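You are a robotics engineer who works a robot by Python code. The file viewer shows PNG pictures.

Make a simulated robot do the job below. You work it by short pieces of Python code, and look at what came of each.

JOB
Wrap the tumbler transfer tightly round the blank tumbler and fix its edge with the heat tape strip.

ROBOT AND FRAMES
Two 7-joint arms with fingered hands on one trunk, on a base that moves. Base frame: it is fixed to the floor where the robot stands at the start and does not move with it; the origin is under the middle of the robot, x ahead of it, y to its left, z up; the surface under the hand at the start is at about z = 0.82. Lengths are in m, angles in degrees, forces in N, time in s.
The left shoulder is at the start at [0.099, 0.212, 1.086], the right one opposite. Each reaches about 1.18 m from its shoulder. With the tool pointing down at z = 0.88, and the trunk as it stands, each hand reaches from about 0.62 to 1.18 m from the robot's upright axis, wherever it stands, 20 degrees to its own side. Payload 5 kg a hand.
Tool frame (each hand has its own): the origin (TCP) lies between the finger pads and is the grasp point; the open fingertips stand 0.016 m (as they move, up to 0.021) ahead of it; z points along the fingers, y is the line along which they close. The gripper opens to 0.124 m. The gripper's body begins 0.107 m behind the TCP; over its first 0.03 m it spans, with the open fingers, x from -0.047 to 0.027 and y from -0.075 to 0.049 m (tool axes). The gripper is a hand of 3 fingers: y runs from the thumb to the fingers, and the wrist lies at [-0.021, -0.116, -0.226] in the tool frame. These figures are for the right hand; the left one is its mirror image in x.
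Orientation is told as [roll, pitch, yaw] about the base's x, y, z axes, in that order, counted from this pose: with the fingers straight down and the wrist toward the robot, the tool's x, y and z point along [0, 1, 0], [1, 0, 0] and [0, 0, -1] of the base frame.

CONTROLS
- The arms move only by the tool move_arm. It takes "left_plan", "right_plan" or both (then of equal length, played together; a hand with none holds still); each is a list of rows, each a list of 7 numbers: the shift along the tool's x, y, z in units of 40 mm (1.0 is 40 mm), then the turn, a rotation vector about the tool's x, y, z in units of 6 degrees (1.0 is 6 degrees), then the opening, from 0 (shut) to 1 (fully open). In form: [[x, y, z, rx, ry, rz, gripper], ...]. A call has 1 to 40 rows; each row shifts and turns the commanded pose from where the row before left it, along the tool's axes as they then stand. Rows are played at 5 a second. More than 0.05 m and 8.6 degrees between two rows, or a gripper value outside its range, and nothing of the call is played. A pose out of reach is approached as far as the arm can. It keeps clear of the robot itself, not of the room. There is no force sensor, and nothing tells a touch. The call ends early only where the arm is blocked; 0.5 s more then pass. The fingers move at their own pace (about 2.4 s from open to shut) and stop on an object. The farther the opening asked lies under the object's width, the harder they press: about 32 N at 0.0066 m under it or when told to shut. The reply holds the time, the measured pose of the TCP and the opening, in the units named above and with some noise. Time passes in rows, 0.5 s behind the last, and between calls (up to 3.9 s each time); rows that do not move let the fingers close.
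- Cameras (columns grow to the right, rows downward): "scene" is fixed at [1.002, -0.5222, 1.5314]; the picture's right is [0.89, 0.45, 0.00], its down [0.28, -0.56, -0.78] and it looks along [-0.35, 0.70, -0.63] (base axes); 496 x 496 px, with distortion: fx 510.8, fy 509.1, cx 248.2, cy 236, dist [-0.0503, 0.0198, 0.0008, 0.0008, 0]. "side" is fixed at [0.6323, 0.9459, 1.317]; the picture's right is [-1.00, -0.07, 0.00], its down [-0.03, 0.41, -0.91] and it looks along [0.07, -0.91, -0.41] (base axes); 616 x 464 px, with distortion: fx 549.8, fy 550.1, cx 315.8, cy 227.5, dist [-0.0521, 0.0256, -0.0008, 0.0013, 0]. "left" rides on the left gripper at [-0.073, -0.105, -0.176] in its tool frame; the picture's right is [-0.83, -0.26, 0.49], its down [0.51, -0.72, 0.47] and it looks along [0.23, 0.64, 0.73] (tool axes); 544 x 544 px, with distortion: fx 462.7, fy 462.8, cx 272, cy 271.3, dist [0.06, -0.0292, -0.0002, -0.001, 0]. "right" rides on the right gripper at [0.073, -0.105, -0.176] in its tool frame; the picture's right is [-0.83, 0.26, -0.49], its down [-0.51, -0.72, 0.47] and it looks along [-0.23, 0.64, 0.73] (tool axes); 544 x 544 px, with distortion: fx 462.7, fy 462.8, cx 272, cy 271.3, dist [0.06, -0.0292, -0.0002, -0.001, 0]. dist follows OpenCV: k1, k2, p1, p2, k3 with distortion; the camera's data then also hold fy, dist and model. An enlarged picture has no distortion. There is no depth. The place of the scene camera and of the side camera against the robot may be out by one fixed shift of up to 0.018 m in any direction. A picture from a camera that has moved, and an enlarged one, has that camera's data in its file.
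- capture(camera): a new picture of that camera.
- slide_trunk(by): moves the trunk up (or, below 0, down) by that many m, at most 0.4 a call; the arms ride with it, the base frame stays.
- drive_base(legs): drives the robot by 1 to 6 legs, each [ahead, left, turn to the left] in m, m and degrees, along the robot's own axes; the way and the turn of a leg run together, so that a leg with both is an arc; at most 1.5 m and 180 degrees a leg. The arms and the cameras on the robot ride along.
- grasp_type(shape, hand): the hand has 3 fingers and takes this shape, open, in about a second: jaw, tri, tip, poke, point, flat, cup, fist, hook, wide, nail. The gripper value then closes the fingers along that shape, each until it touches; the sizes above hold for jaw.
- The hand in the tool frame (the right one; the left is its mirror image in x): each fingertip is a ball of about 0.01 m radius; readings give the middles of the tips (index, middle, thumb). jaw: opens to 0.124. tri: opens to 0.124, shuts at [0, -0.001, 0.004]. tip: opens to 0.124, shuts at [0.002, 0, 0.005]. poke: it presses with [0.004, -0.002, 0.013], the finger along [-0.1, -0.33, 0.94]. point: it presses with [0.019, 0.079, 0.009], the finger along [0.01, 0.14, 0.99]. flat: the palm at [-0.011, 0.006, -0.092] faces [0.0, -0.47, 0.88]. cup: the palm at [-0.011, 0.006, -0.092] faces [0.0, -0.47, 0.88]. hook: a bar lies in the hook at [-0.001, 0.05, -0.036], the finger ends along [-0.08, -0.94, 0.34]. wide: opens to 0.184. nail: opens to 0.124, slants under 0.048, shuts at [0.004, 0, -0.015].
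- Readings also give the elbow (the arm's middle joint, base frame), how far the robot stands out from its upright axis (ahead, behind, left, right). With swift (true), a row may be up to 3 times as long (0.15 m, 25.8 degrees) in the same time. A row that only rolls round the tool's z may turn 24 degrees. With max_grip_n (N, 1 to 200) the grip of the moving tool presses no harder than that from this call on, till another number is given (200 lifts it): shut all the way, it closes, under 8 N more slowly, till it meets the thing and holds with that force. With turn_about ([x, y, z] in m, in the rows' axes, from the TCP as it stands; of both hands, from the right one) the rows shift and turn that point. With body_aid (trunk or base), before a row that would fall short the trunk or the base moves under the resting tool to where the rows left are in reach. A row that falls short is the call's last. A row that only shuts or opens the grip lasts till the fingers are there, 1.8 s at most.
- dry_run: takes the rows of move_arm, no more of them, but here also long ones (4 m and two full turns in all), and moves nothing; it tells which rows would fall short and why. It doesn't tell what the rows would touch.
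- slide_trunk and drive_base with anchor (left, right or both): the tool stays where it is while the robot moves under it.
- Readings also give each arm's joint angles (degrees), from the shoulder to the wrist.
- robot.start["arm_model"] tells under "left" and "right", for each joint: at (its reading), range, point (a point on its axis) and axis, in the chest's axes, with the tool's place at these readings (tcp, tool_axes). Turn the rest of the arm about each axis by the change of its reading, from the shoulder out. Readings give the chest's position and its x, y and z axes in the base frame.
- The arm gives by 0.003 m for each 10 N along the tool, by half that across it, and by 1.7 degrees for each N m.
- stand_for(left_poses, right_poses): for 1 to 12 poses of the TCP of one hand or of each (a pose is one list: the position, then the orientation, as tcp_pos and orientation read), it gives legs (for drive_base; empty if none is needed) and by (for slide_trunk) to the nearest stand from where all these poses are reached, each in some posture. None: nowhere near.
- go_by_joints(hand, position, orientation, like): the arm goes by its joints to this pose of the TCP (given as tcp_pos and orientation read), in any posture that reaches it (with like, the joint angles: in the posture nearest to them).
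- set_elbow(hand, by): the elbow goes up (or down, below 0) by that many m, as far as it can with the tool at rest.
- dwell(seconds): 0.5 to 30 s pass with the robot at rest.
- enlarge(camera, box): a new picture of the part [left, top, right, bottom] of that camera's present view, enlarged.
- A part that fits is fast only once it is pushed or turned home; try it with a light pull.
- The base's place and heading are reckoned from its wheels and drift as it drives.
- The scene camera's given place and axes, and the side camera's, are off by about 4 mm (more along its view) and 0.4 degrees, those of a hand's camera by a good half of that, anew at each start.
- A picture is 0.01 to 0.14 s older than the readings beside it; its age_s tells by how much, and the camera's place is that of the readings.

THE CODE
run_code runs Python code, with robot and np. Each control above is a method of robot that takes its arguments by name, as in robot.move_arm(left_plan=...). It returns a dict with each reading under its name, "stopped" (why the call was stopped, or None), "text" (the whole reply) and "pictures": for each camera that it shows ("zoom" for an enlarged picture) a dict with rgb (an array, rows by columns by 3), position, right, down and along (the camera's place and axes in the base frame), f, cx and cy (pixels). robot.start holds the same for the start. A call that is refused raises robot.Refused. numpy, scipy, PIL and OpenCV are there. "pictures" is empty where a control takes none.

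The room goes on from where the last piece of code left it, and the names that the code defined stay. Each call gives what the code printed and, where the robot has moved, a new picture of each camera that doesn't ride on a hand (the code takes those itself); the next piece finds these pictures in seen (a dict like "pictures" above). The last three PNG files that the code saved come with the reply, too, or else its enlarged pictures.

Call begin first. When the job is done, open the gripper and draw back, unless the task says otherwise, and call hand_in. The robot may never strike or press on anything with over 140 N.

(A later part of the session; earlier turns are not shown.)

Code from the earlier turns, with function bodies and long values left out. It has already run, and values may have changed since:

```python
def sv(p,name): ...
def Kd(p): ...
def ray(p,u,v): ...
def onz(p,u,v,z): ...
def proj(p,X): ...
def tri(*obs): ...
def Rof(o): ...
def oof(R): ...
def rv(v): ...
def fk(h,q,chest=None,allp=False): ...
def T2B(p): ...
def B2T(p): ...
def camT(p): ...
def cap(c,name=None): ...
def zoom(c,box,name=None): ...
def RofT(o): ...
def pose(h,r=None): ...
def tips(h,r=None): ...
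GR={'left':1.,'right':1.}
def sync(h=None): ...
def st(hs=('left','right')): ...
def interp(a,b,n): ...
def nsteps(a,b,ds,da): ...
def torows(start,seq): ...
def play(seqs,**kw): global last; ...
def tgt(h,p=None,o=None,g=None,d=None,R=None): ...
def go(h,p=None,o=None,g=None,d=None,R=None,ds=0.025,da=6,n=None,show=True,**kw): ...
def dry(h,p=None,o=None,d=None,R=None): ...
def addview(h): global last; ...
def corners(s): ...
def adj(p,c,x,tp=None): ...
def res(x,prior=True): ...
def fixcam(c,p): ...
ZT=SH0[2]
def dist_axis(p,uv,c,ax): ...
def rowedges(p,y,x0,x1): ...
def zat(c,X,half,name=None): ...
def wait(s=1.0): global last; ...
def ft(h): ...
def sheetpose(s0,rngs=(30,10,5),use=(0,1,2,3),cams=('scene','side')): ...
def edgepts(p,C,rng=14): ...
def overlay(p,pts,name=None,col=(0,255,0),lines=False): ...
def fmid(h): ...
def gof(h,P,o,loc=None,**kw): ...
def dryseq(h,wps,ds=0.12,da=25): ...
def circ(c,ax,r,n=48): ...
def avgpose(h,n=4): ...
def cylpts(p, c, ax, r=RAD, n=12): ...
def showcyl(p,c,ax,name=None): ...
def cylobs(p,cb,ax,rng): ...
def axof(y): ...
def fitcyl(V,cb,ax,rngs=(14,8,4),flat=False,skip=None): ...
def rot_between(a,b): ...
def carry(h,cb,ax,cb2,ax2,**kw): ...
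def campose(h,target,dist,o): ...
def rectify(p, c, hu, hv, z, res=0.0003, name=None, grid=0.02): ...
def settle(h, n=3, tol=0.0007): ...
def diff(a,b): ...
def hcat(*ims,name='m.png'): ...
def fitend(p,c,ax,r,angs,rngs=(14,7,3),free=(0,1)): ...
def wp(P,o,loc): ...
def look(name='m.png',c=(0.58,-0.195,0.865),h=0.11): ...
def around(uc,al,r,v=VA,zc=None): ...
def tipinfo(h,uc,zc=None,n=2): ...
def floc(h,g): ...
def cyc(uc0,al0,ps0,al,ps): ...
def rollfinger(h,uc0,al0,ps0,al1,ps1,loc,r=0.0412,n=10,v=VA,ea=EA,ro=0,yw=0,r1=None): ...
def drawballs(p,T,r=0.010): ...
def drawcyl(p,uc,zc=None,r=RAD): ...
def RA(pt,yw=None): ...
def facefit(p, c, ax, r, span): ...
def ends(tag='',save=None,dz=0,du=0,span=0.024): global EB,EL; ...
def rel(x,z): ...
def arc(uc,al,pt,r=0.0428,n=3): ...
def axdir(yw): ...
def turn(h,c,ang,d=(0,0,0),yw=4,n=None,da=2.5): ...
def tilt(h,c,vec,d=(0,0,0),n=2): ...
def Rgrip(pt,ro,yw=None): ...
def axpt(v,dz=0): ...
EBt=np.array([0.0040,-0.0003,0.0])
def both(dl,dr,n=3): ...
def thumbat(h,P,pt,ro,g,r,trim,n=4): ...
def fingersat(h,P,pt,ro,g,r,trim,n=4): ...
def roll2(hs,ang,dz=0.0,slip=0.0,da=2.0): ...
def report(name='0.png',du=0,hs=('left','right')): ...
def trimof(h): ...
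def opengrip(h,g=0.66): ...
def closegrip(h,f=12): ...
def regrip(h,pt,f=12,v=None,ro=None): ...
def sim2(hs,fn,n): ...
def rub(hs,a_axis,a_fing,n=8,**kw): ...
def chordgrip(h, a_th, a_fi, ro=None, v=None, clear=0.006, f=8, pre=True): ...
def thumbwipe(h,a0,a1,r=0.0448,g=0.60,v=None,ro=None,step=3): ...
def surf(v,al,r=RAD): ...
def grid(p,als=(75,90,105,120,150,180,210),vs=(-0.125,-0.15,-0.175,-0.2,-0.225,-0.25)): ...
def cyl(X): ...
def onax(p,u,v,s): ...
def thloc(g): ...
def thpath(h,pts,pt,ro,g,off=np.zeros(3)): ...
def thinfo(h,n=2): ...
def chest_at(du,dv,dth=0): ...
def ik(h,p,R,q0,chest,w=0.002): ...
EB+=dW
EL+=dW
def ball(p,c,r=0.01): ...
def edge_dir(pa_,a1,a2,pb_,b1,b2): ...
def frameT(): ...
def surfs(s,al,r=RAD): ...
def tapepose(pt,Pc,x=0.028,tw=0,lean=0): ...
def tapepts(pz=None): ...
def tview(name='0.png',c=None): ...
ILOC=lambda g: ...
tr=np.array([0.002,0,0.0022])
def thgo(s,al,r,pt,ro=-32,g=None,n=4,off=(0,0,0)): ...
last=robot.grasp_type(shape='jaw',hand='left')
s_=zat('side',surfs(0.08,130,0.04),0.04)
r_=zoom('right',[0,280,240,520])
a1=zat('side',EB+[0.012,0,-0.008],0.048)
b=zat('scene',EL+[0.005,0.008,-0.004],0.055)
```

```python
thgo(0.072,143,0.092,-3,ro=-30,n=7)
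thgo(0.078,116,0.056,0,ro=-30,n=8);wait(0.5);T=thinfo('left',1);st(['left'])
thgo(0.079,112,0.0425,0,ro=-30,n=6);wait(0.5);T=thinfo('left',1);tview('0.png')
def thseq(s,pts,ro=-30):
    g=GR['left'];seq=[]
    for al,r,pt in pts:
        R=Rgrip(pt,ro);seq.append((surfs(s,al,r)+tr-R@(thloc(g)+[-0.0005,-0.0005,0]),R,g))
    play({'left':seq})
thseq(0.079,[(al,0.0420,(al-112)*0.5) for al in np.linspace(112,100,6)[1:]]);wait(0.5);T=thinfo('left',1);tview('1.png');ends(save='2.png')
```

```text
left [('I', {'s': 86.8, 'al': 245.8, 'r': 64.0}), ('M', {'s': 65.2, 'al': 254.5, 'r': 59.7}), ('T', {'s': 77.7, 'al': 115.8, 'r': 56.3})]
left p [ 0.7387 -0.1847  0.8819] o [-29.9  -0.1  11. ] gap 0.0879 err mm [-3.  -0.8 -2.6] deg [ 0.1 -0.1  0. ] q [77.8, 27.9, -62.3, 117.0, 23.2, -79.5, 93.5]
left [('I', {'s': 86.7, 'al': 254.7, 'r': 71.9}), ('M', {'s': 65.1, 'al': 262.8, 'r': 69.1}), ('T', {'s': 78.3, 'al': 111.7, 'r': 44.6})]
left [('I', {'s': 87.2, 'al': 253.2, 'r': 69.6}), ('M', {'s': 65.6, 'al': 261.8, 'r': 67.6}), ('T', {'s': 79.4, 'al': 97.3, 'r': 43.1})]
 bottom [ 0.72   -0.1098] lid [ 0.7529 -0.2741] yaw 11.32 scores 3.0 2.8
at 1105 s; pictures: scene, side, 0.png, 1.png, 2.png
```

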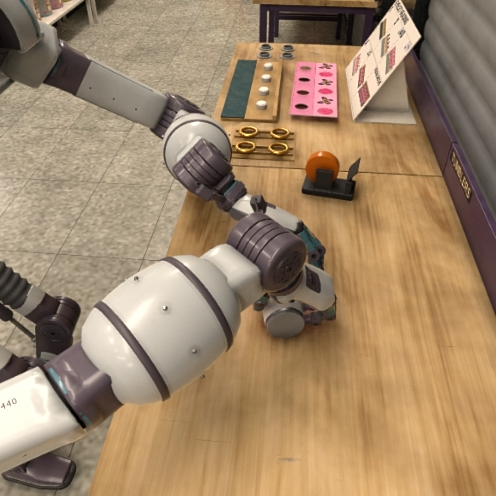

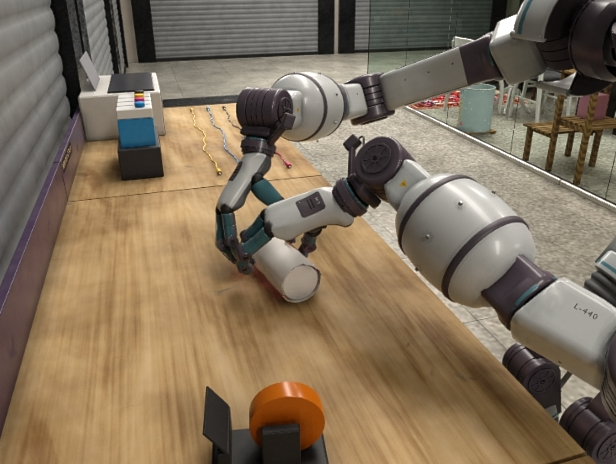

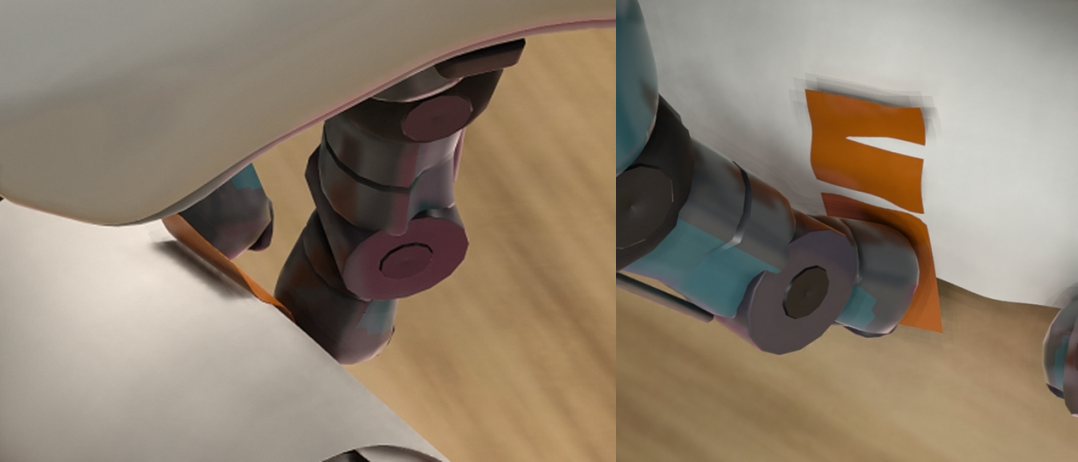

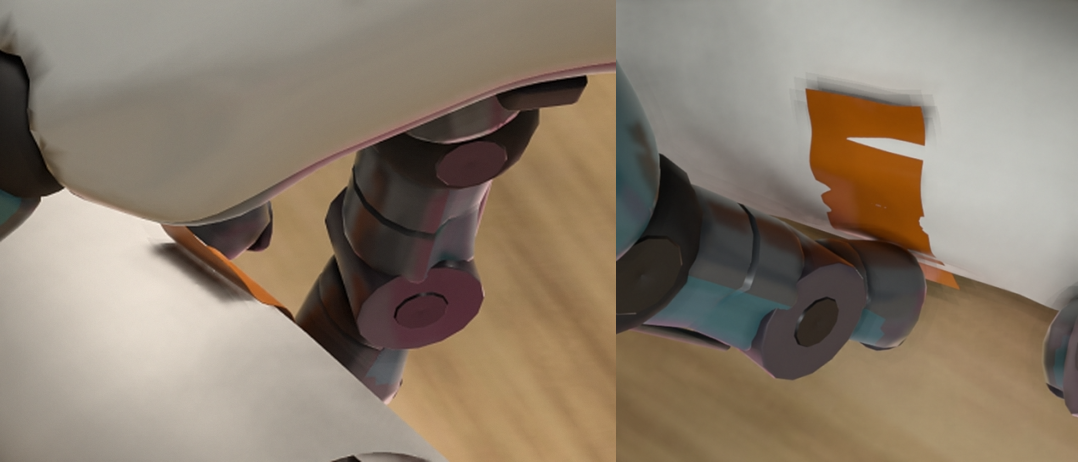

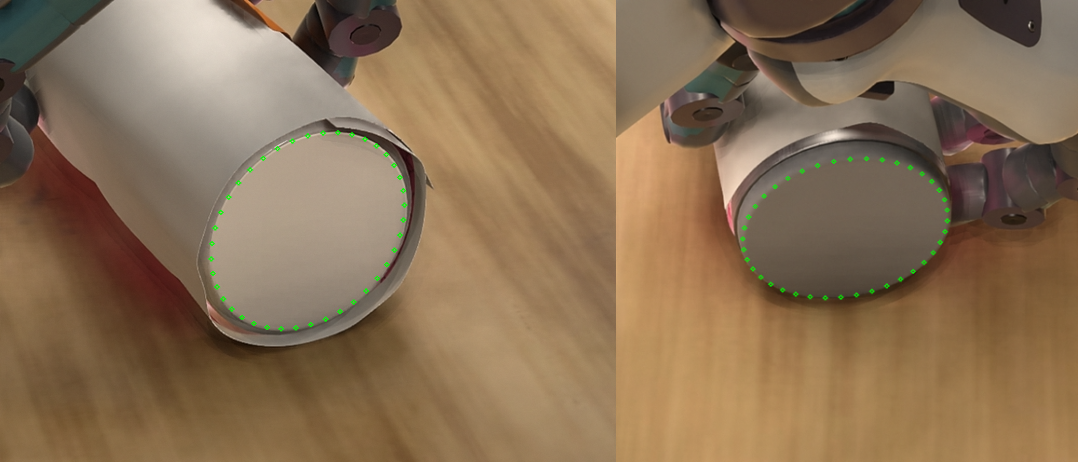

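```python
thseq(0.080,[(al,0.0412,(al-112)*0.5) for al in np.linspace(100,74,12)[1:]]);wait(0.5);T=thinfo('left',1);ends()
r_=zoom('right',[0,280,240,520]);l_=zoom('left',[260,330,474,544]);hcat(l_,r_,name='0.png')
a1=zat('side',EB+[0.012,0,-0.008],0.048);b=zat('scene',EL+[0.005,0.008,-0.004],0.055);hcat(a1,b,name='1.png')
```

```text
left [('I', {'s': 86.7, 'al': 248.1, 'r': 68.8}), ('M', {'s': 65.2, 'al': 256.9, 'r': 68.2}), ('T', {'s': 77.4, 'al': 71.5, 'r': 41.0})]
 bottom [ 0.7216 -0.109 ] lid [ 0.7533 -0.2729] yaw 10.95 scores 2.9 2.8
at 1111 s; pictures: scene, side, 0.png, 1.png
```

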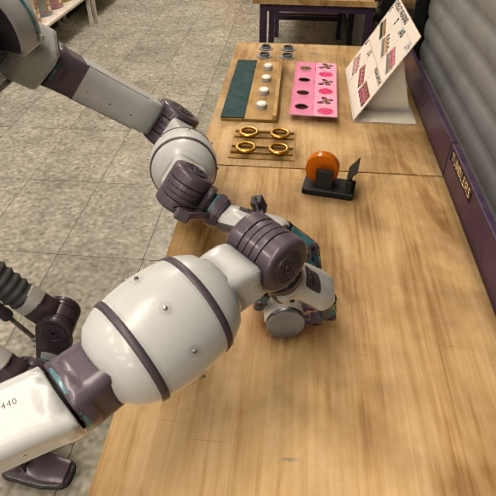

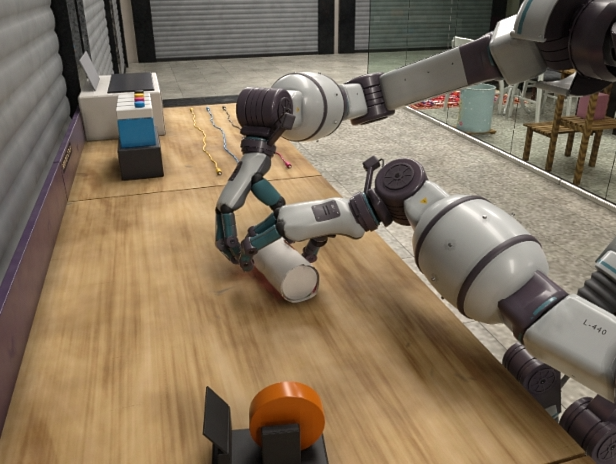

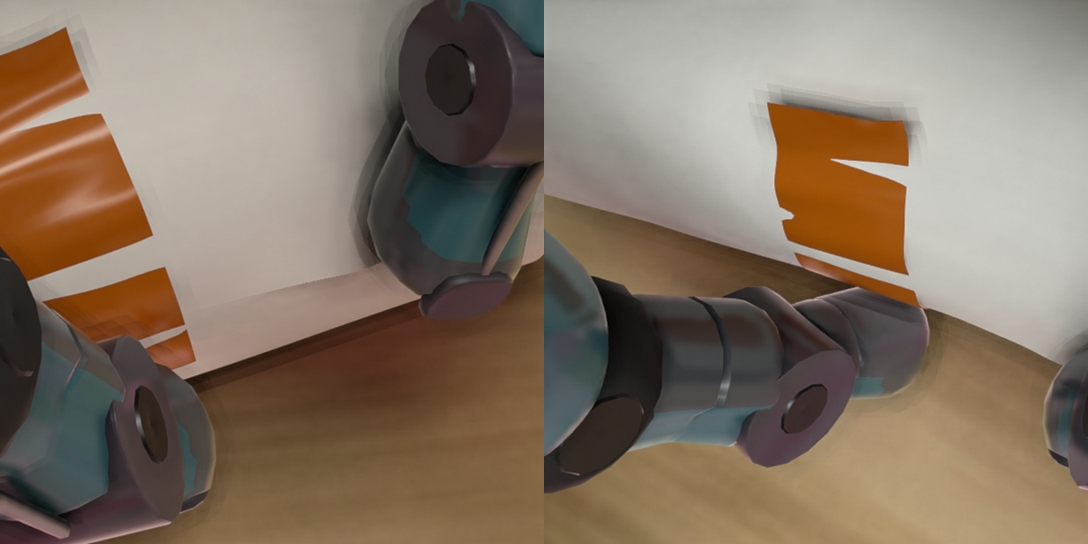

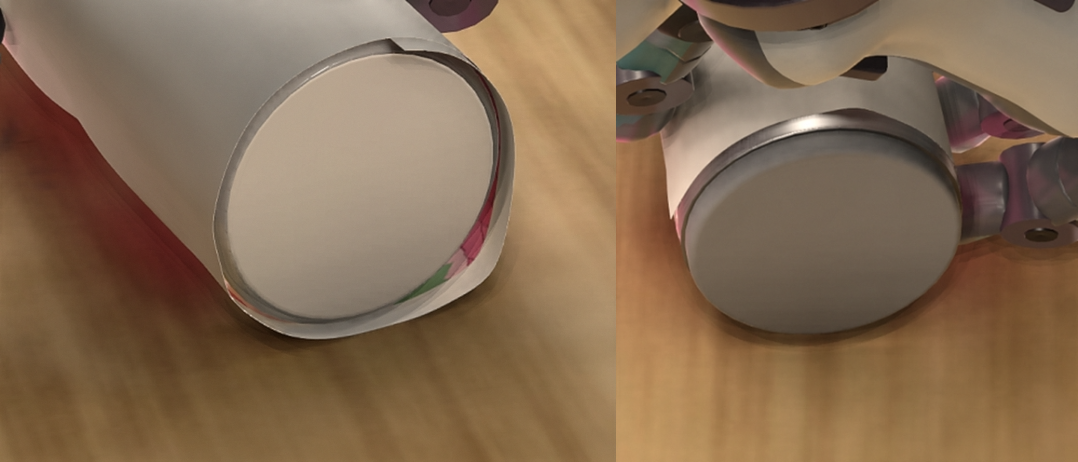

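```python
YT=11.0
def vofs(s): return surfs(s,0,0)[1]
thgo(0.080,75,0.0435,-16,ro=-30,g=0.63,n=5)
chordgrip('left',75,255,pre=False,f=12,v=vofs(0.081),ro=-30);go('left',g=0.47,max_grip_n=20,show=False);wait(1.5);T=thinfo('left',1);ft('left')
l_=zoom('left',[260,330,474,544]);a1=zat('side',EB+[0.012,0,-0.008],0.048);hcat(l_,a1,name='0.png')
opengrip('left',0.62);ends()
chordgrip('left',87,267,pre=False,f=12,v=vofs(0.080),ro=-30);go('left',g=0.47,max_grip_n=20,show=False);wait(1.5);T=thinfo('left',1);ft('left')
opengrip('left',0.62);ends()
chordgrip('left',104,282,pre=False,f=12,v=vofs(0.079),ro=-30);go('left',g=0.47,max_grip_n=20,show=False);wait(1.5);T=thinfo('left',1);ft('left')
l_=zoom('left',[260,330,474,544]);a1=zat('side',EB+[0.012,0,-0.008],0.048);hcat(l_,a1,name='1.png');st()
```

```text
left centring err mm [-0.7513 -0.146  -0.6512]
left jaw 0.0658 [[-0.0086, 0.0442, 0.0046], [0.0165, 0.0437, 0.0046], [-0.0001, -0.0437, 0.0039]]
left [('I', {'s': 87.4, 'al': 249.1, 'r': 43.4}), ('M', {'s': 67.1, 'al': 265.5, 'r': 44.7}), ('T', {'s': 79.3, 'al': 76.9, 'r': 43.5})]
left jaw 0.0648 [[-0.0085, 0.043, 0.0052], [0.0154, 0.0437, 0.006], [-0.0001, -0.0437, 0.0039]]
 bottom [ 0.7196 -0.1102] lid [ 0.7533 -0.2733] yaw 11.67 scores 2.9 2.8
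left centring err mm [-2.1609 -0.42   -1.7605]
left jaw 0.0656 [[-0.0095, 0.0432, 0.0049], [0.0156, 0.0424, 0.0047], [0.0, -0.0439, 0.0036]]
left [('I', {'s': 88.2, 'al': 261.3, 'r': 43.5}), ('M', {'s': 65.7, 'al': 276.3, 'r': 45.0}), ('T', {'s': 78.7, 'al': 89.2, 'r': 41.7})]
left jaw 0.0648 [[-0.0094, 0.0426, 0.0056], [0.0159, 0.0434, 0.0044], [-0.0008, -0.0425, 0.0038]]
 bottom [ 0.7192 -0.1106] lid [ 0.7533 -0.2733] yaw 11.84 scores 2.9 2.9
left centring err mm [-0.2432 -0.0473 -1.5851]
left jaw 0.0662 [[-0.0081, 0.0432, 0.0059], [0.0157, 0.0447, 0.0051], [0.0001, -0.0436, 0.0039]]
left [('I', {'s': 85.3, 'al': 275.3, 'r': 42.2}), ('M', {'s': 64.4, 'al': 291.3, 'r': 43.4}), ('T', {'s': 77.2, 'al': 106.2, 'r': 44.0})]
left jaw 0.0652 [[-0.0084, 0.0439, 0.0051], [0.0157, 0.0447, 0.0051], [-0.0009, -0.042, 0.004]]
left p [ 0.734  -0.1841  0.861 ] o [-29.8  12.7  11.1] gap 0.0652 err mm [-4.3  0.8 -2. ] deg [ 0.2 -0.3  0.1] q [77.7, 26.9, -59.4, 112.0, 36.1, -80.7, 92.1]
right p [ 0.7481 -0.2361  0.8608] o [22.4 17.7 10.5] gap 0.0634 err mm [-2.1  0.8  1.4] deg [0.3 0.2 0. ] q [81.7, 49.7, -56.1, 105.0, -108.8, 71.6, -134.4]
at 1146 s; pictures: scene, side, 0.png, 1.png
```

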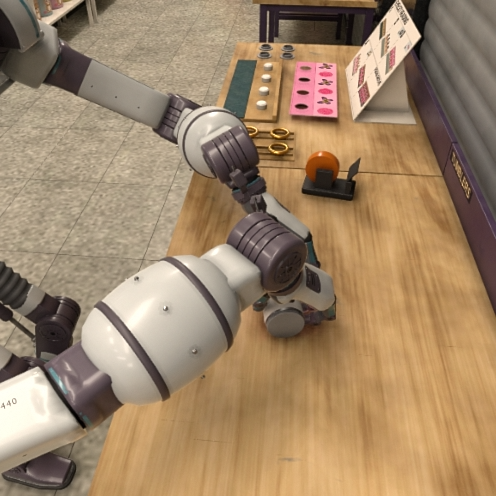

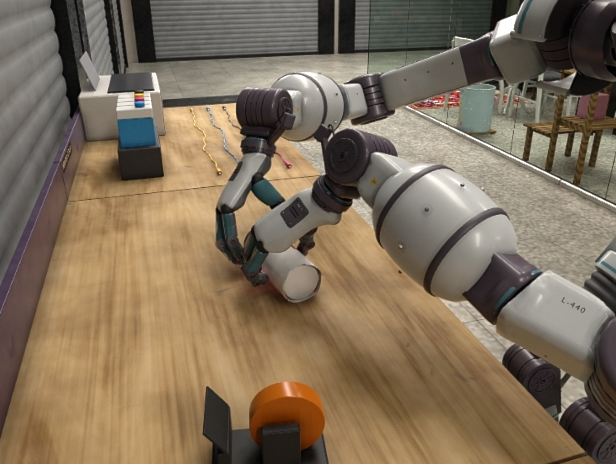

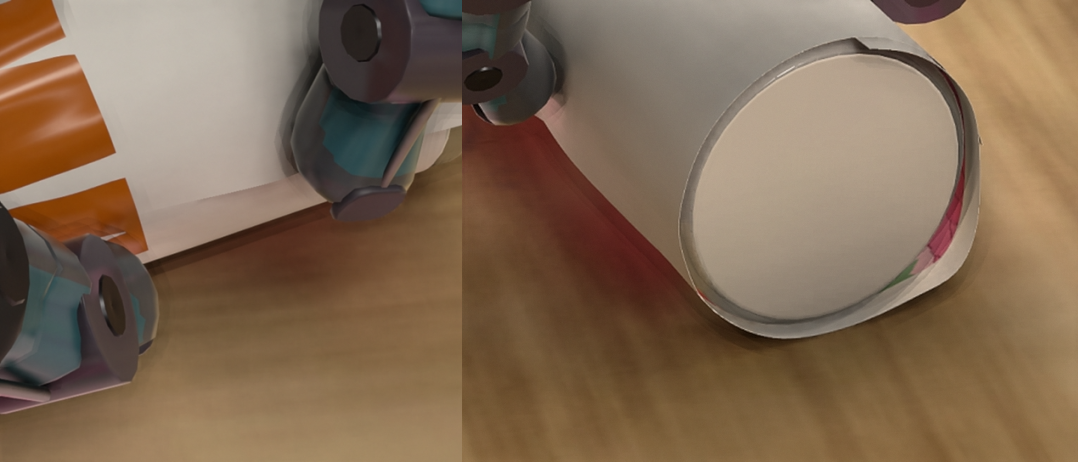

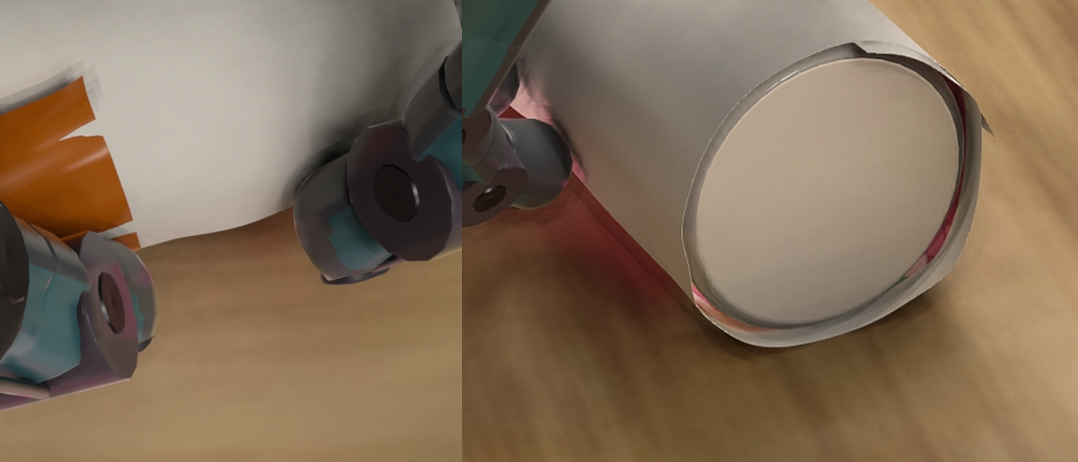

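```python
opengrip('left',0.66);ends()
thgo(0.078,112,0.052,4,ro=-30,g=0.74,n=4)
for al in (124,142,160,176):
    pt=min(8,(al-124)*0.2+2)
    thgo(0.077,al,0.050,pt,ro=-30,n=4);thgo(0.077,al,0.0422,pt,ro=-30,n=4);wait(0.8);T=thinfo('left',1)
    thgo(0.077,al,0.050,pt,ro=-30,n=3)
ends()
thgo(0.050,150,0.11,-30,ro=-30,n=10);wait(0.5)
r_=zoom('right',[0,280,240,520]);l_=cap('left');hcat(l_,r_,name='0.png')
a1=zat('side',EB+[0.012,0,-0.008],0.048);b=zat('scene',EL+[0.005,0.008,-0.004],0.055);hcat(a1,b,name='1.png')
```

```text
bottom [ 0.7184 -0.111 ] lid [ 0.7533 -0.2733] yaw 12.14 scores 2.6 2.8
left [('I', {'s': 86.7, 'al': 253.4, 'r': 78.2}), ('M', {'s': 65.4, 'al': 262.1, 'r': 75.7}), ('T', {'s': 76.1, 'al': 121.6, 'r': 43.0})]
left [('I', {'s': 85.2, 'al': 252.6, 'r': 88.5}), ('M', {'s': 63.9, 'al': 260.2, 'r': 85.1}), ('T', {'s': 74.4, 'al': 141.1, 'r': 42.8})]
left [('I', {'s': 87.8, 'al': 254.2, 'r': 98.3}), ('M', {'s': 66.4, 'al': 260.9, 'r': 94.7}), ('T', {'s': 75.9, 'al': 157.3, 'r': 42.9})]
left [('I', {'s': 86.2, 'al': 254.0, 'r': 111.8}), ('M', {'s': 64.9, 'al': 259.8, 'r': 108.0}), ('T', {'s': 76.4, 'al': 174.7, 'r': 44.3})]
 bottom [ 0.7184 -0.1106] lid [ 0.7537 -0.2733] yaw 12.24 scores 2.8 2.8
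at 1172 s; pictures: scene, side, 0.png, 1.png
```

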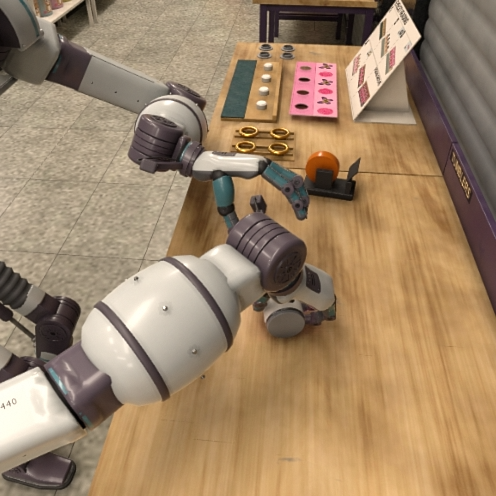

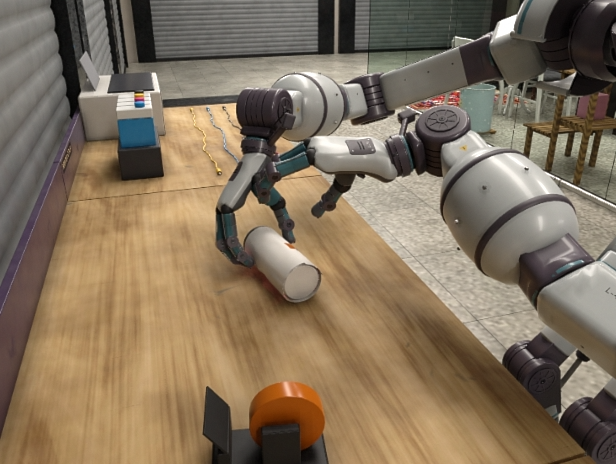

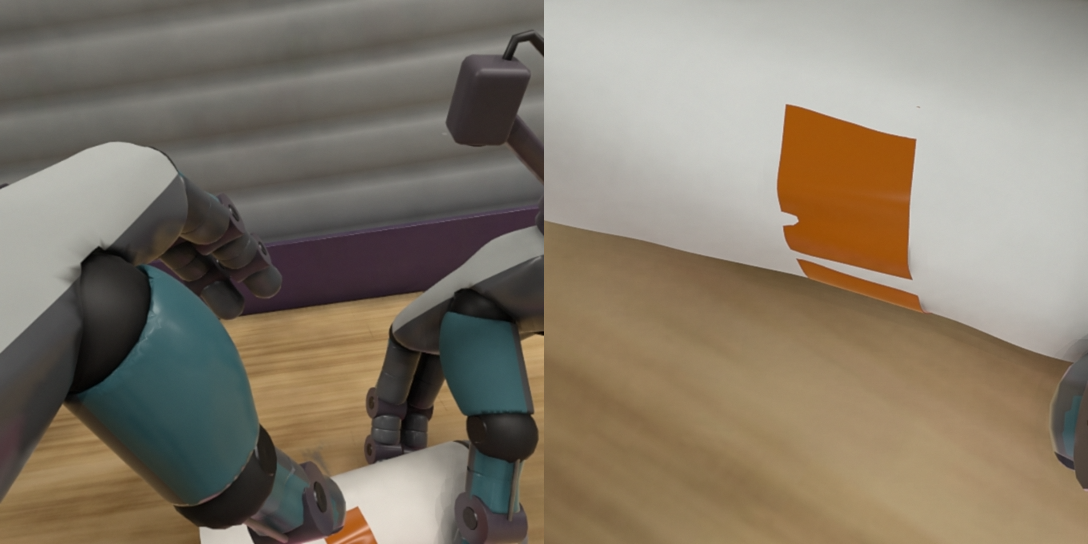

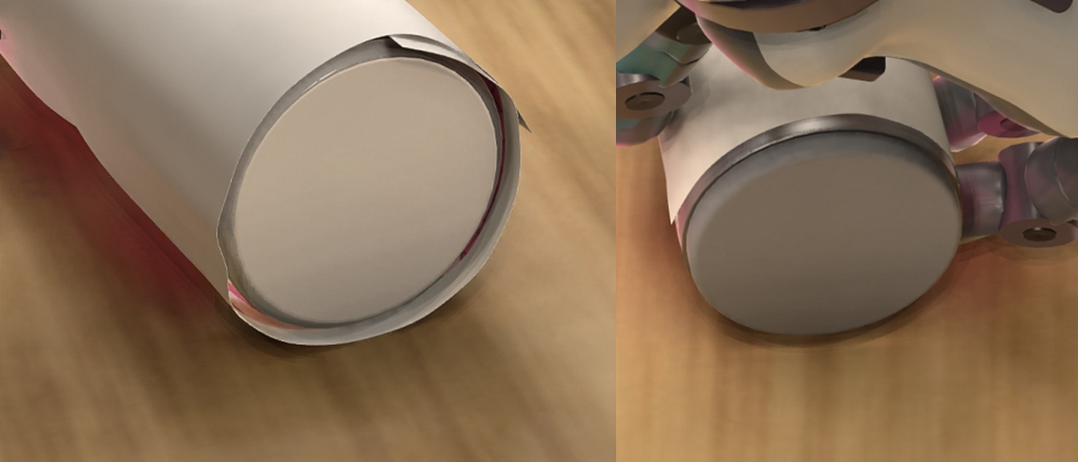

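```python
YT=12.0
thgo(0.070,135,0.085,-8,ro=-30,g=0.72,n=7)
thgo(0.073,100,0.056,-10,ro=-30,n=6)
thgo(0.073,80,0.049,-12,ro=-30,g=0.63,n=5)
chordgrip('left',77,257,pre=False,f=12,v=vofs(0.074),ro=-30);go('left',g=0.47,max_grip_n=18,show=False);wait(1.0);T=thinfo('left',1)
opengrip('left',0.62);ends()
chordgrip('left',77,257,pre=False,f=12,v=vofs(0.087),ro=-30);go('left',g=0.47,max_grip_n=18,show=False);wait(1.0);T=thinfo('left',1)
opengrip('left',0.70);ends()
thgo(0.070,105,0.060,-15,ro=-30,g=0.76,n=6)
thgo(0.050,125,0.095,-30,ro=-30,n=7)
thgo(0.020,108,0.115,-42,ro=-30,n=7);wait(0.5)
l_=cap('left');sv(l_,'0.png');print(proj(l_,surfs(0.08,95)))
```

```text
left centring err mm [-1.3593 -0.2889 -2.1425]
left jaw 0.0651 [[-0.008, 0.0429, 0.0047], [0.0158, 0.0432, 0.0052], [0.0002, -0.0434, 0.0046]]
left [('I', {'s': 79.9, 'al': 250.3, 'r': 43.5}), ('M', {'s': 59.5, 'al': 266.4, 'r': 44.3}), ('T', {'s': 72.1, 'al': 78.2, 'r': 43.0})]
 bottom [ 0.7172 -0.1114] lid [ 0.7537 -0.2737] yaw 12.67 scores 3.0 2.7
left centring err mm [-1.8696 -0.3974 -1.2415]
left jaw 0.0651 [[-0.009, 0.0434, 0.0048], [0.0162, 0.0424, 0.0053], [0.0005, -0.0431, 0.0039]]
left [('I', {'s': 93.9, 'al': 250.6, 'r': 43.3}), ('M', {'s': 72.3, 'al': 268.0, 'r': 43.2}), ('T', {'s': 83.9, 'al': 77.9, 'r': 43.3})]
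 bottom [ 0.7176 -0.1102] lid [ 0.7537 -0.2733] yaw 12.48 scores 2.9 2.8
[[387.883  450.6059]]
at 1203 s; pictures: scene, side, 0.png
```

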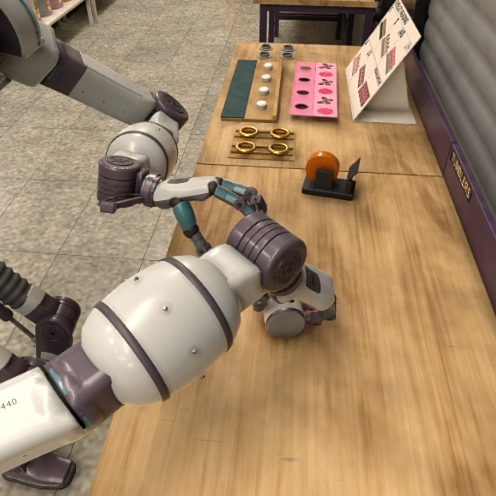

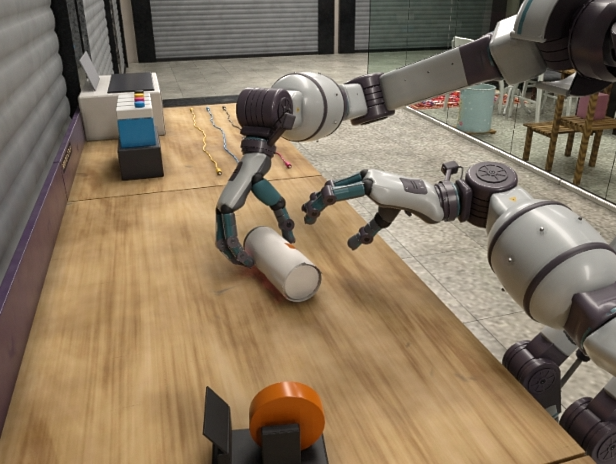

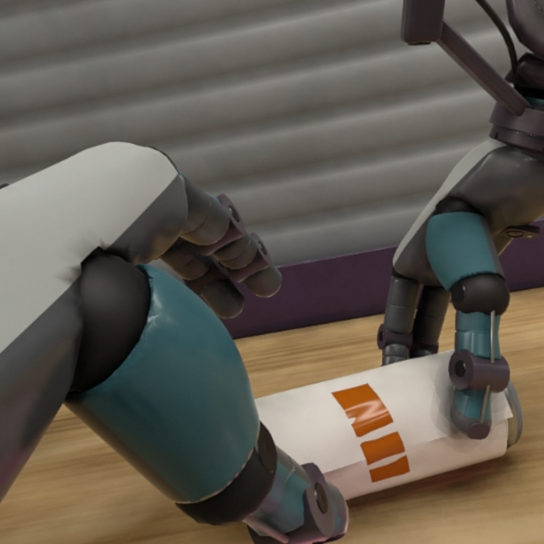

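```python
z0=zoom('left',[300,320,544,544])
go('right',g=0.47,max_grip_n=8,show=False);wait(0.5)
for k_ in (0.52,0.56,0.60): go('right',g=k_,show=False)
wait(2.0);ft('right');ends();T=thinfo('right',1)
z1=zoom('left',[300,320,544,544]);hcat(z0,z1,name='0.png')
a1=zat('side',EB+[0.012,0,-0.008],0.048);b=zat('scene',EL+[0.005,0.008,-0.004],0.055);hcat(a1,b,name='1.png')
```

```text
right jaw 0.0734 [[0.0085, 0.0462, 0.0049], [-0.0154, 0.0465, 0.0046], [0.0006, -0.0481, 0.0033]]
 bottom [ 0.7192 -0.1106] lid [ 0.7533 -0.2749] yaw 11.73 scores 2.8 2.8
right [('I', {'s': 120.1, 'al': 282.3, 'r': 47.1}), ('M', {'s': 142.2, 'al': 293.2, 'r': 46.9}), ('T', {'s': 125.9, 'al': 110.8, 'r': 47.6})]
at 1209 s; pictures: scene, side, 0.png, 1.png
```

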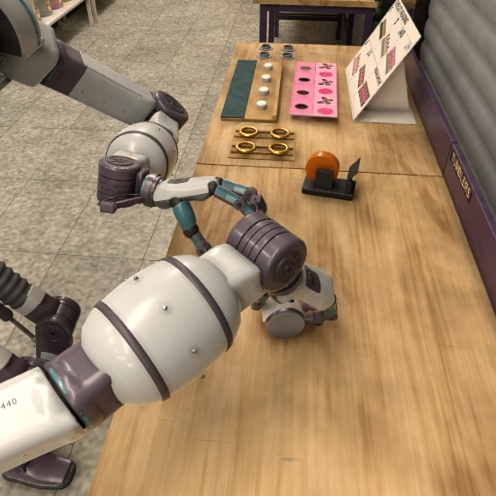

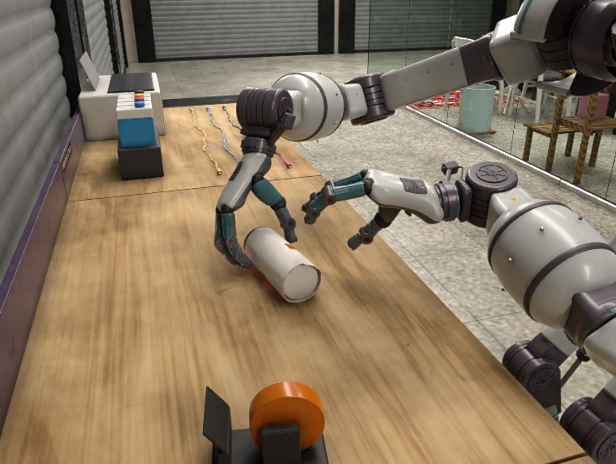

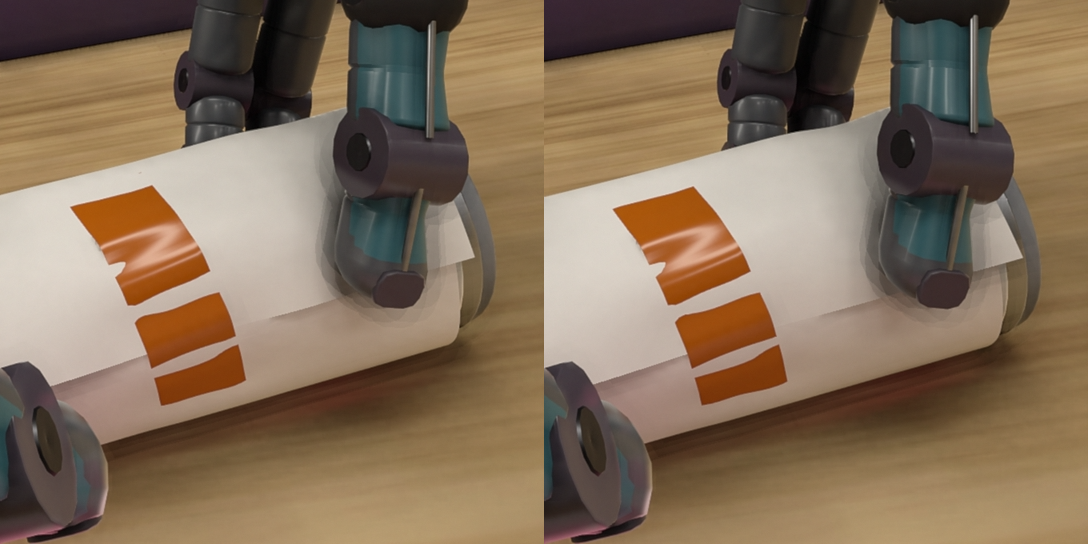

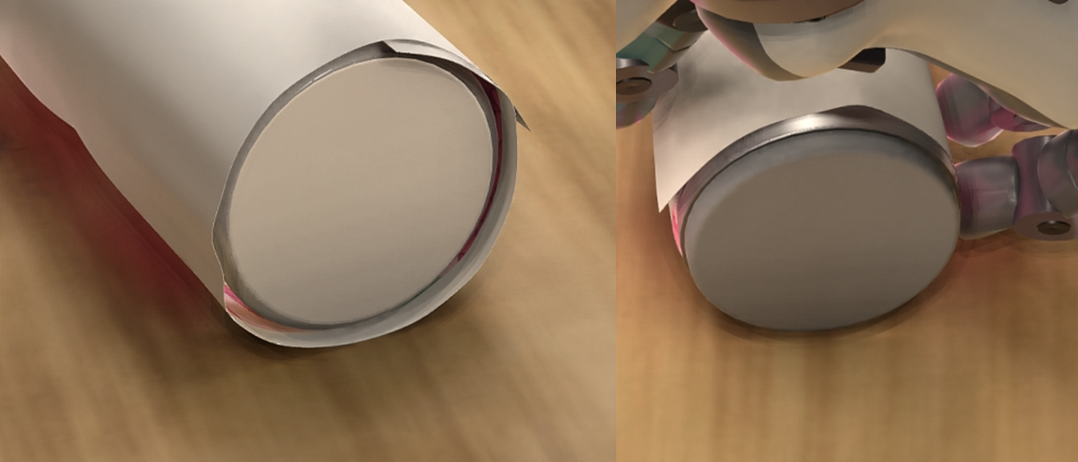

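```python
def oncyl(p,u,v,r,far=False):
    ax,f=frameT();o,d=ray(p,u,v);oo=o-EB;oo=oo-ax*(oo@ax);dd=d-ax*(d@ax);A=dd@dd;B=2*oo@dd;C=oo@oo-r*r;D=B*B-4*A*C
    t=(-B+(1 if far else -1)*np.sqrt(max(D,0)))/(2*A);return {k:float(x) for k,x in cyl(o+t*d).items()}
print('inner corner',oncyl(a1,398,52,0.0345),oncyl(a1,388,41,0.0345));print('top',oncyl(a1,310,70,0.0345));print('bottom',cyl(onz(a1,320,346,ZT+0.0005)),oncyl(a1,420,321,0.035,True),oncyl(a1,490,243,0.035,True))
k=496/462
print('lid end top',oncyl(b,(770-616)*k,128*k,0.0345),oncyl(b,(720-616)*k,155*k,0.0345),oncyl(b,(925-616)*k,135*k,0.0345))
print(np.linalg.norm(EB-EL))
```

```text
inner corner {'s': -5.7, 'al': 170.2, 'r': 34.5} {'s': -0.3, 'al': 169.3, 'r': 34.5}
top {'s': -0.9, 'al': 200.5, 'r': 34.5}
bottom {'s': np.float64(-3.2), 'al': np.float64(339.6), 'r': np.float64(35.0)} {'s': -4.3, 'al': 18.6, 'r': 35.0} {'s': -3.2, 'al': 55.7, 'r': 35.0}
lid end top {'s': 159.1, 'al': 158.2, 'r': 34.5} {'s': 159.1, 'al': 134.9, 'r': 34.5} {'s': 158.4, 'al': 225.8, 'r': 34.5}
0.16780137067378195
at 1209 s; pictures: none, as the robot has not moved
```

```python
YT=11.7
thgo(0.045,128,0.100,-25,ro=-30,n=7)
thgo(0.066,138,0.088,-6,ro=-30,g=0.72,n=7)
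thgo(0.070,105,0.058,-4,ro=-30,n=6)
thgo(0.070,93,0.050,0,ro=-30,g=0.63,n=5)
chordgrip('left',90,270,pre=False,f=5,v=vofs(0.070),ro=-30);wait(0.5);T=thinfo('left',1);ends()
ax,f=frameT()
go('right',g=0.62,d=[0,0,0.004],n=3,show=False)
go('right',g=0.72,d=[0,0,0.008]-ax*0.01,n=3,show=False)
gof('right',EL-ax*0.035+[0,0,0.012]+EBt,Rgrip(0,30),[0,0,0.005],ds=0.008,da=3,show=False)
go('right',g=0.08,show=False);wait(0.5);ft('right')
Iloc=np.array(last['right_fingertips'][0])
gof('right',EL-ax*0.018+EBt,Rgrip(0,30),Iloc,ds=0.005,show=False);T=thinfo('right',2);st(['right'])
b=zat('scene',EL+[0.005,-0.01,0.0],0.07);a1=zat('side',EB+[0.012,0,-0.008],0.048);hcat(a1,b,name='0.png')
```

```text
left centring err mm [ 0.0541  0.0112 -2.1698]
left jaw 0.0663 [[-0.0074, 0.0427, 0.0053], [0.0147, 0.0427, 0.005], [0.0001, -0.0439, 0.004]]
left [('I', {'s': 75.2, 'al': 264.3, 'r': 43.8}), ('M', {'s': 55.9, 'al': 278.3, 'r': 44.0}), ('T', {'s': 68.0, 'al': 92.2, 'r': 43.1})]
 bottom [ 0.7184 -0.1098] lid [ 0.7521 -0.2753] yaw 11.51 scores 3.1 2.7
right jaw 0.0115 [[0.0086, 0.0158, 0.005], [-0.0159, 0.0151, 0.0048], [0.0005, -0.015, 0.0028]]
right [('I', {'s': 184.1, 'al': 294.8, 'r': 1.6}), ('M', {'s': 205.5, 'al': 357.0, 'r': 12.7}), ('T', {'s': 191.8, 'al': 84.0, 'r': 29.9})]
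right p [ 0.7431 -0.3028  0.8544] o [29.8  0.1 11.4] gap 0.0115 err mm [-3.2  3.4 -0.6] deg [-0.2  0.1 -0.3] q [68.8, 61.8, -48.7, 109.5, -105.2, 46.6, -145.5]
at 1231 s; pictures: scene, side, 0.png
```

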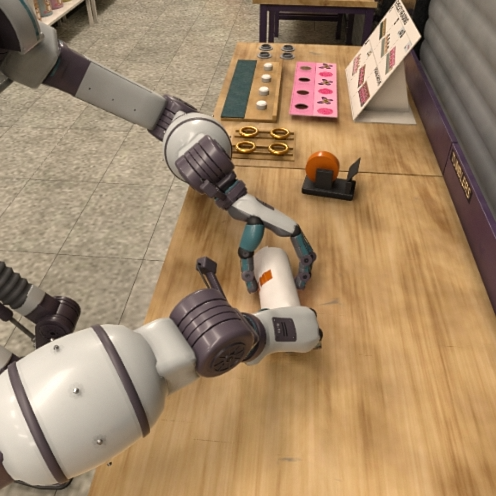

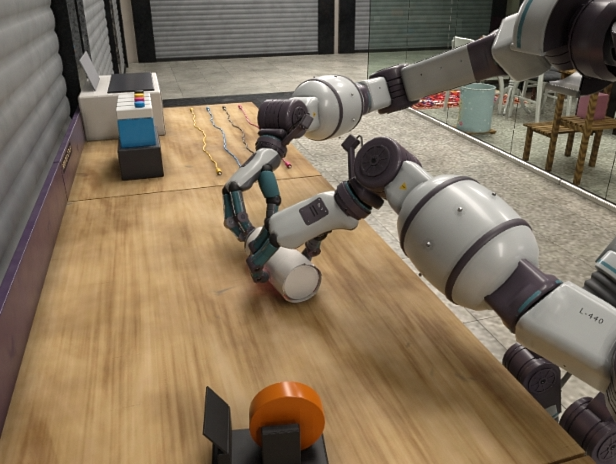

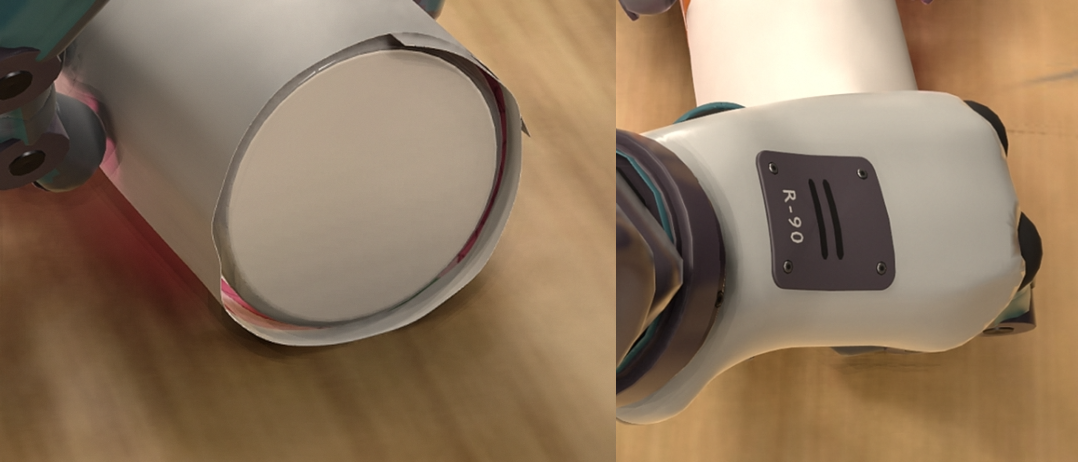

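```python
c0=EB+[0.012,0,-0.008];ims=[];EBs=EB.copy()
for d_ in (0.006,0.002,0.002):
    go('right',d=ax*d_,n=5,show=False);wait(0.7)
    a=zat('side',EB,0.065);Eb,pa_,sc=facefit(a,EB,-ax,0.0305,0.012);print('bottom moved mm',round((Eb-EBs)@ax*1000,1),round(sc,1));T=thinfo('right',1)
    ims.append(zat('side',c0,0.048))
hcat(*ims,name='0.png');ft('left')
```

```text
bottom moved mm 0.0 3.0
right [('I', {'s': 179.5, 'al': 288.1, 'r': 1.5}), ('M', {'s': 200.9, 'al': 356.8, 'r': 12.5}), ('T', {'s': 187.3, 'al': 84.4, 'r': 29.9})]
bottom moved mm 0.4 3.1
right [('I', {'s': 179.6, 'al': 161.0, 'r': 0.9}), ('M', {'s': 200.0, 'al': 357.3, 'r': 11.8}), ('T', {'s': 187.3, 'al': 85.6, 'r': 30.9})]
bottom moved mm 2.2 2.5
right [('I', {'s': 175.1, 'al': 80.8, 'r': 2.2}), ('M', {'s': 197.4, 'al': 4.1, 'r': 12.7}), ('T', {'s': 184.7, 'al': 84.2, 'r': 32.4})]
left jaw 0.0663 [[-0.0074, 0.0427, 0.0053], [0.0164, 0.0444, 0.0047], [0.0007, -0.0436, 0.0045]]
at 1239 s; pictures: scene, side, 0.png
```

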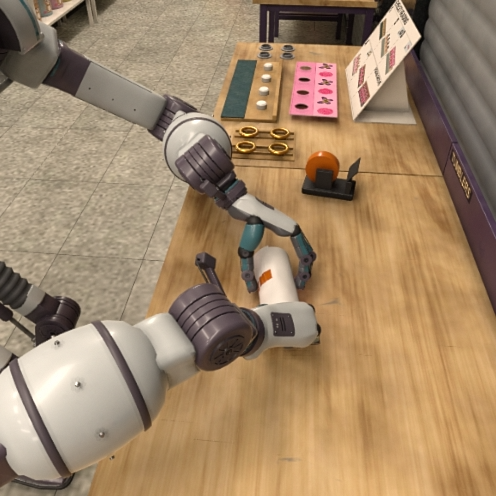

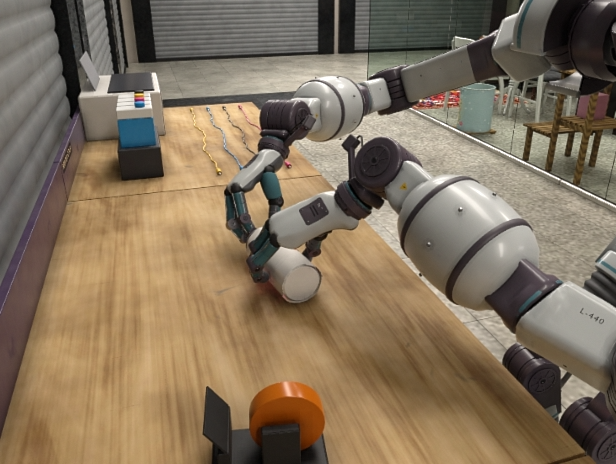

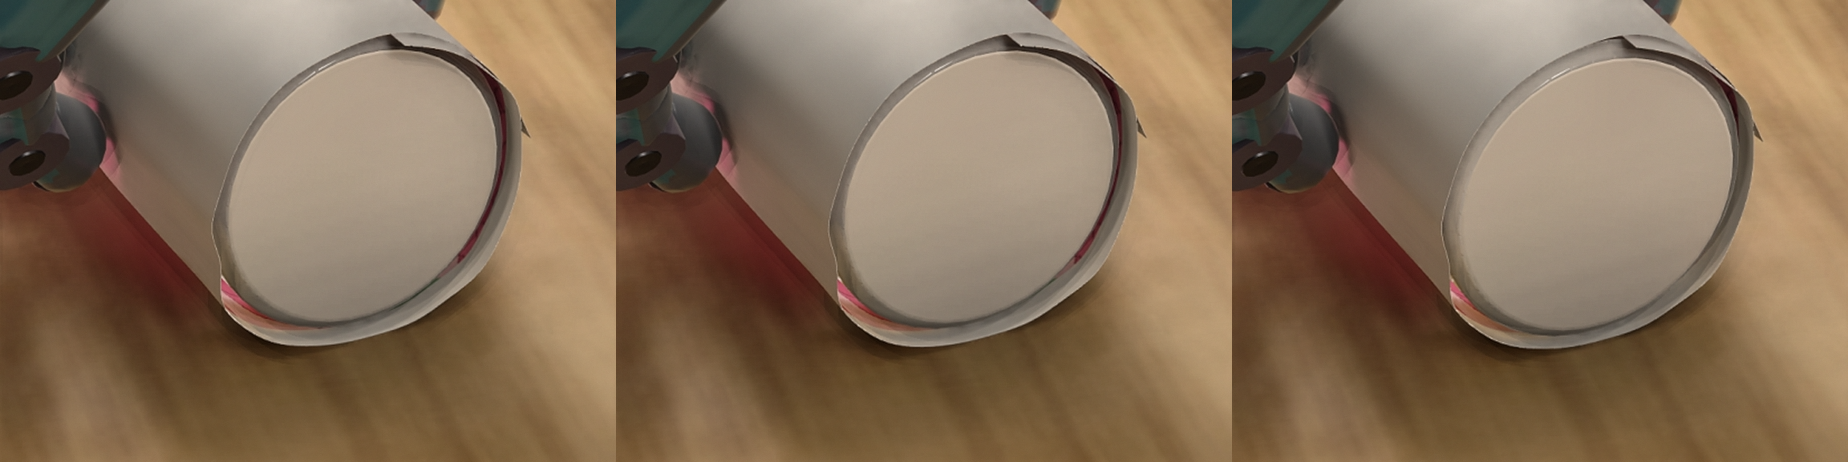

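```python
ims=[]
for d_ in (0.002,0.002):
    go('right',d=ax*d_,n=5,show=False);wait(0.7)
    a=zat('side',EB,0.065);Eb,pa_,sc=facefit(a,EB+ax*0.004,-ax,0.0305,0.012);print('bottom moved mm',round((Eb-EBs)@ax*1000,1),round(sc,1));T=thinfo('right',1)
    ims.append(zat('side',c0,0.048))
go('right',d=-ax*0.015,n=4,show=False);wait(0.5);ims.append(zat('side',c0,0.048))
hcat(*ims,name='0.png');ft('left');r_=cap('right');sv(r_,'1.png')
```

```text
bottom moved mm 4.6 2.5
right [('I', {'s': 175.6, 'al': 107.3, 'r': 1.4}), ('M', {'s': 196.8, 'al': 1.1, 'r': 12.3}), ('T', {'s': 184.1, 'al': 84.8, 'r': 31.7})]
bottom moved mm 5.9 2.6
right [('I', {'s': 173.4, 'al': 61.6, 'r': 2.0}), ('M', {'s': 195.1, 'al': 2.0, 'r': 13.4}), ('T', {'s': 182.4, 'al': 82.9, 'r': 32.1})]
left jaw 0.0663 [[-0.0074, 0.0427, 0.0053], [0.0162, 0.0427, 0.0054], [0.0007, -0.0436, 0.0045]]
at 1247 s; pictures: scene, side, 0.png, 1.png
```

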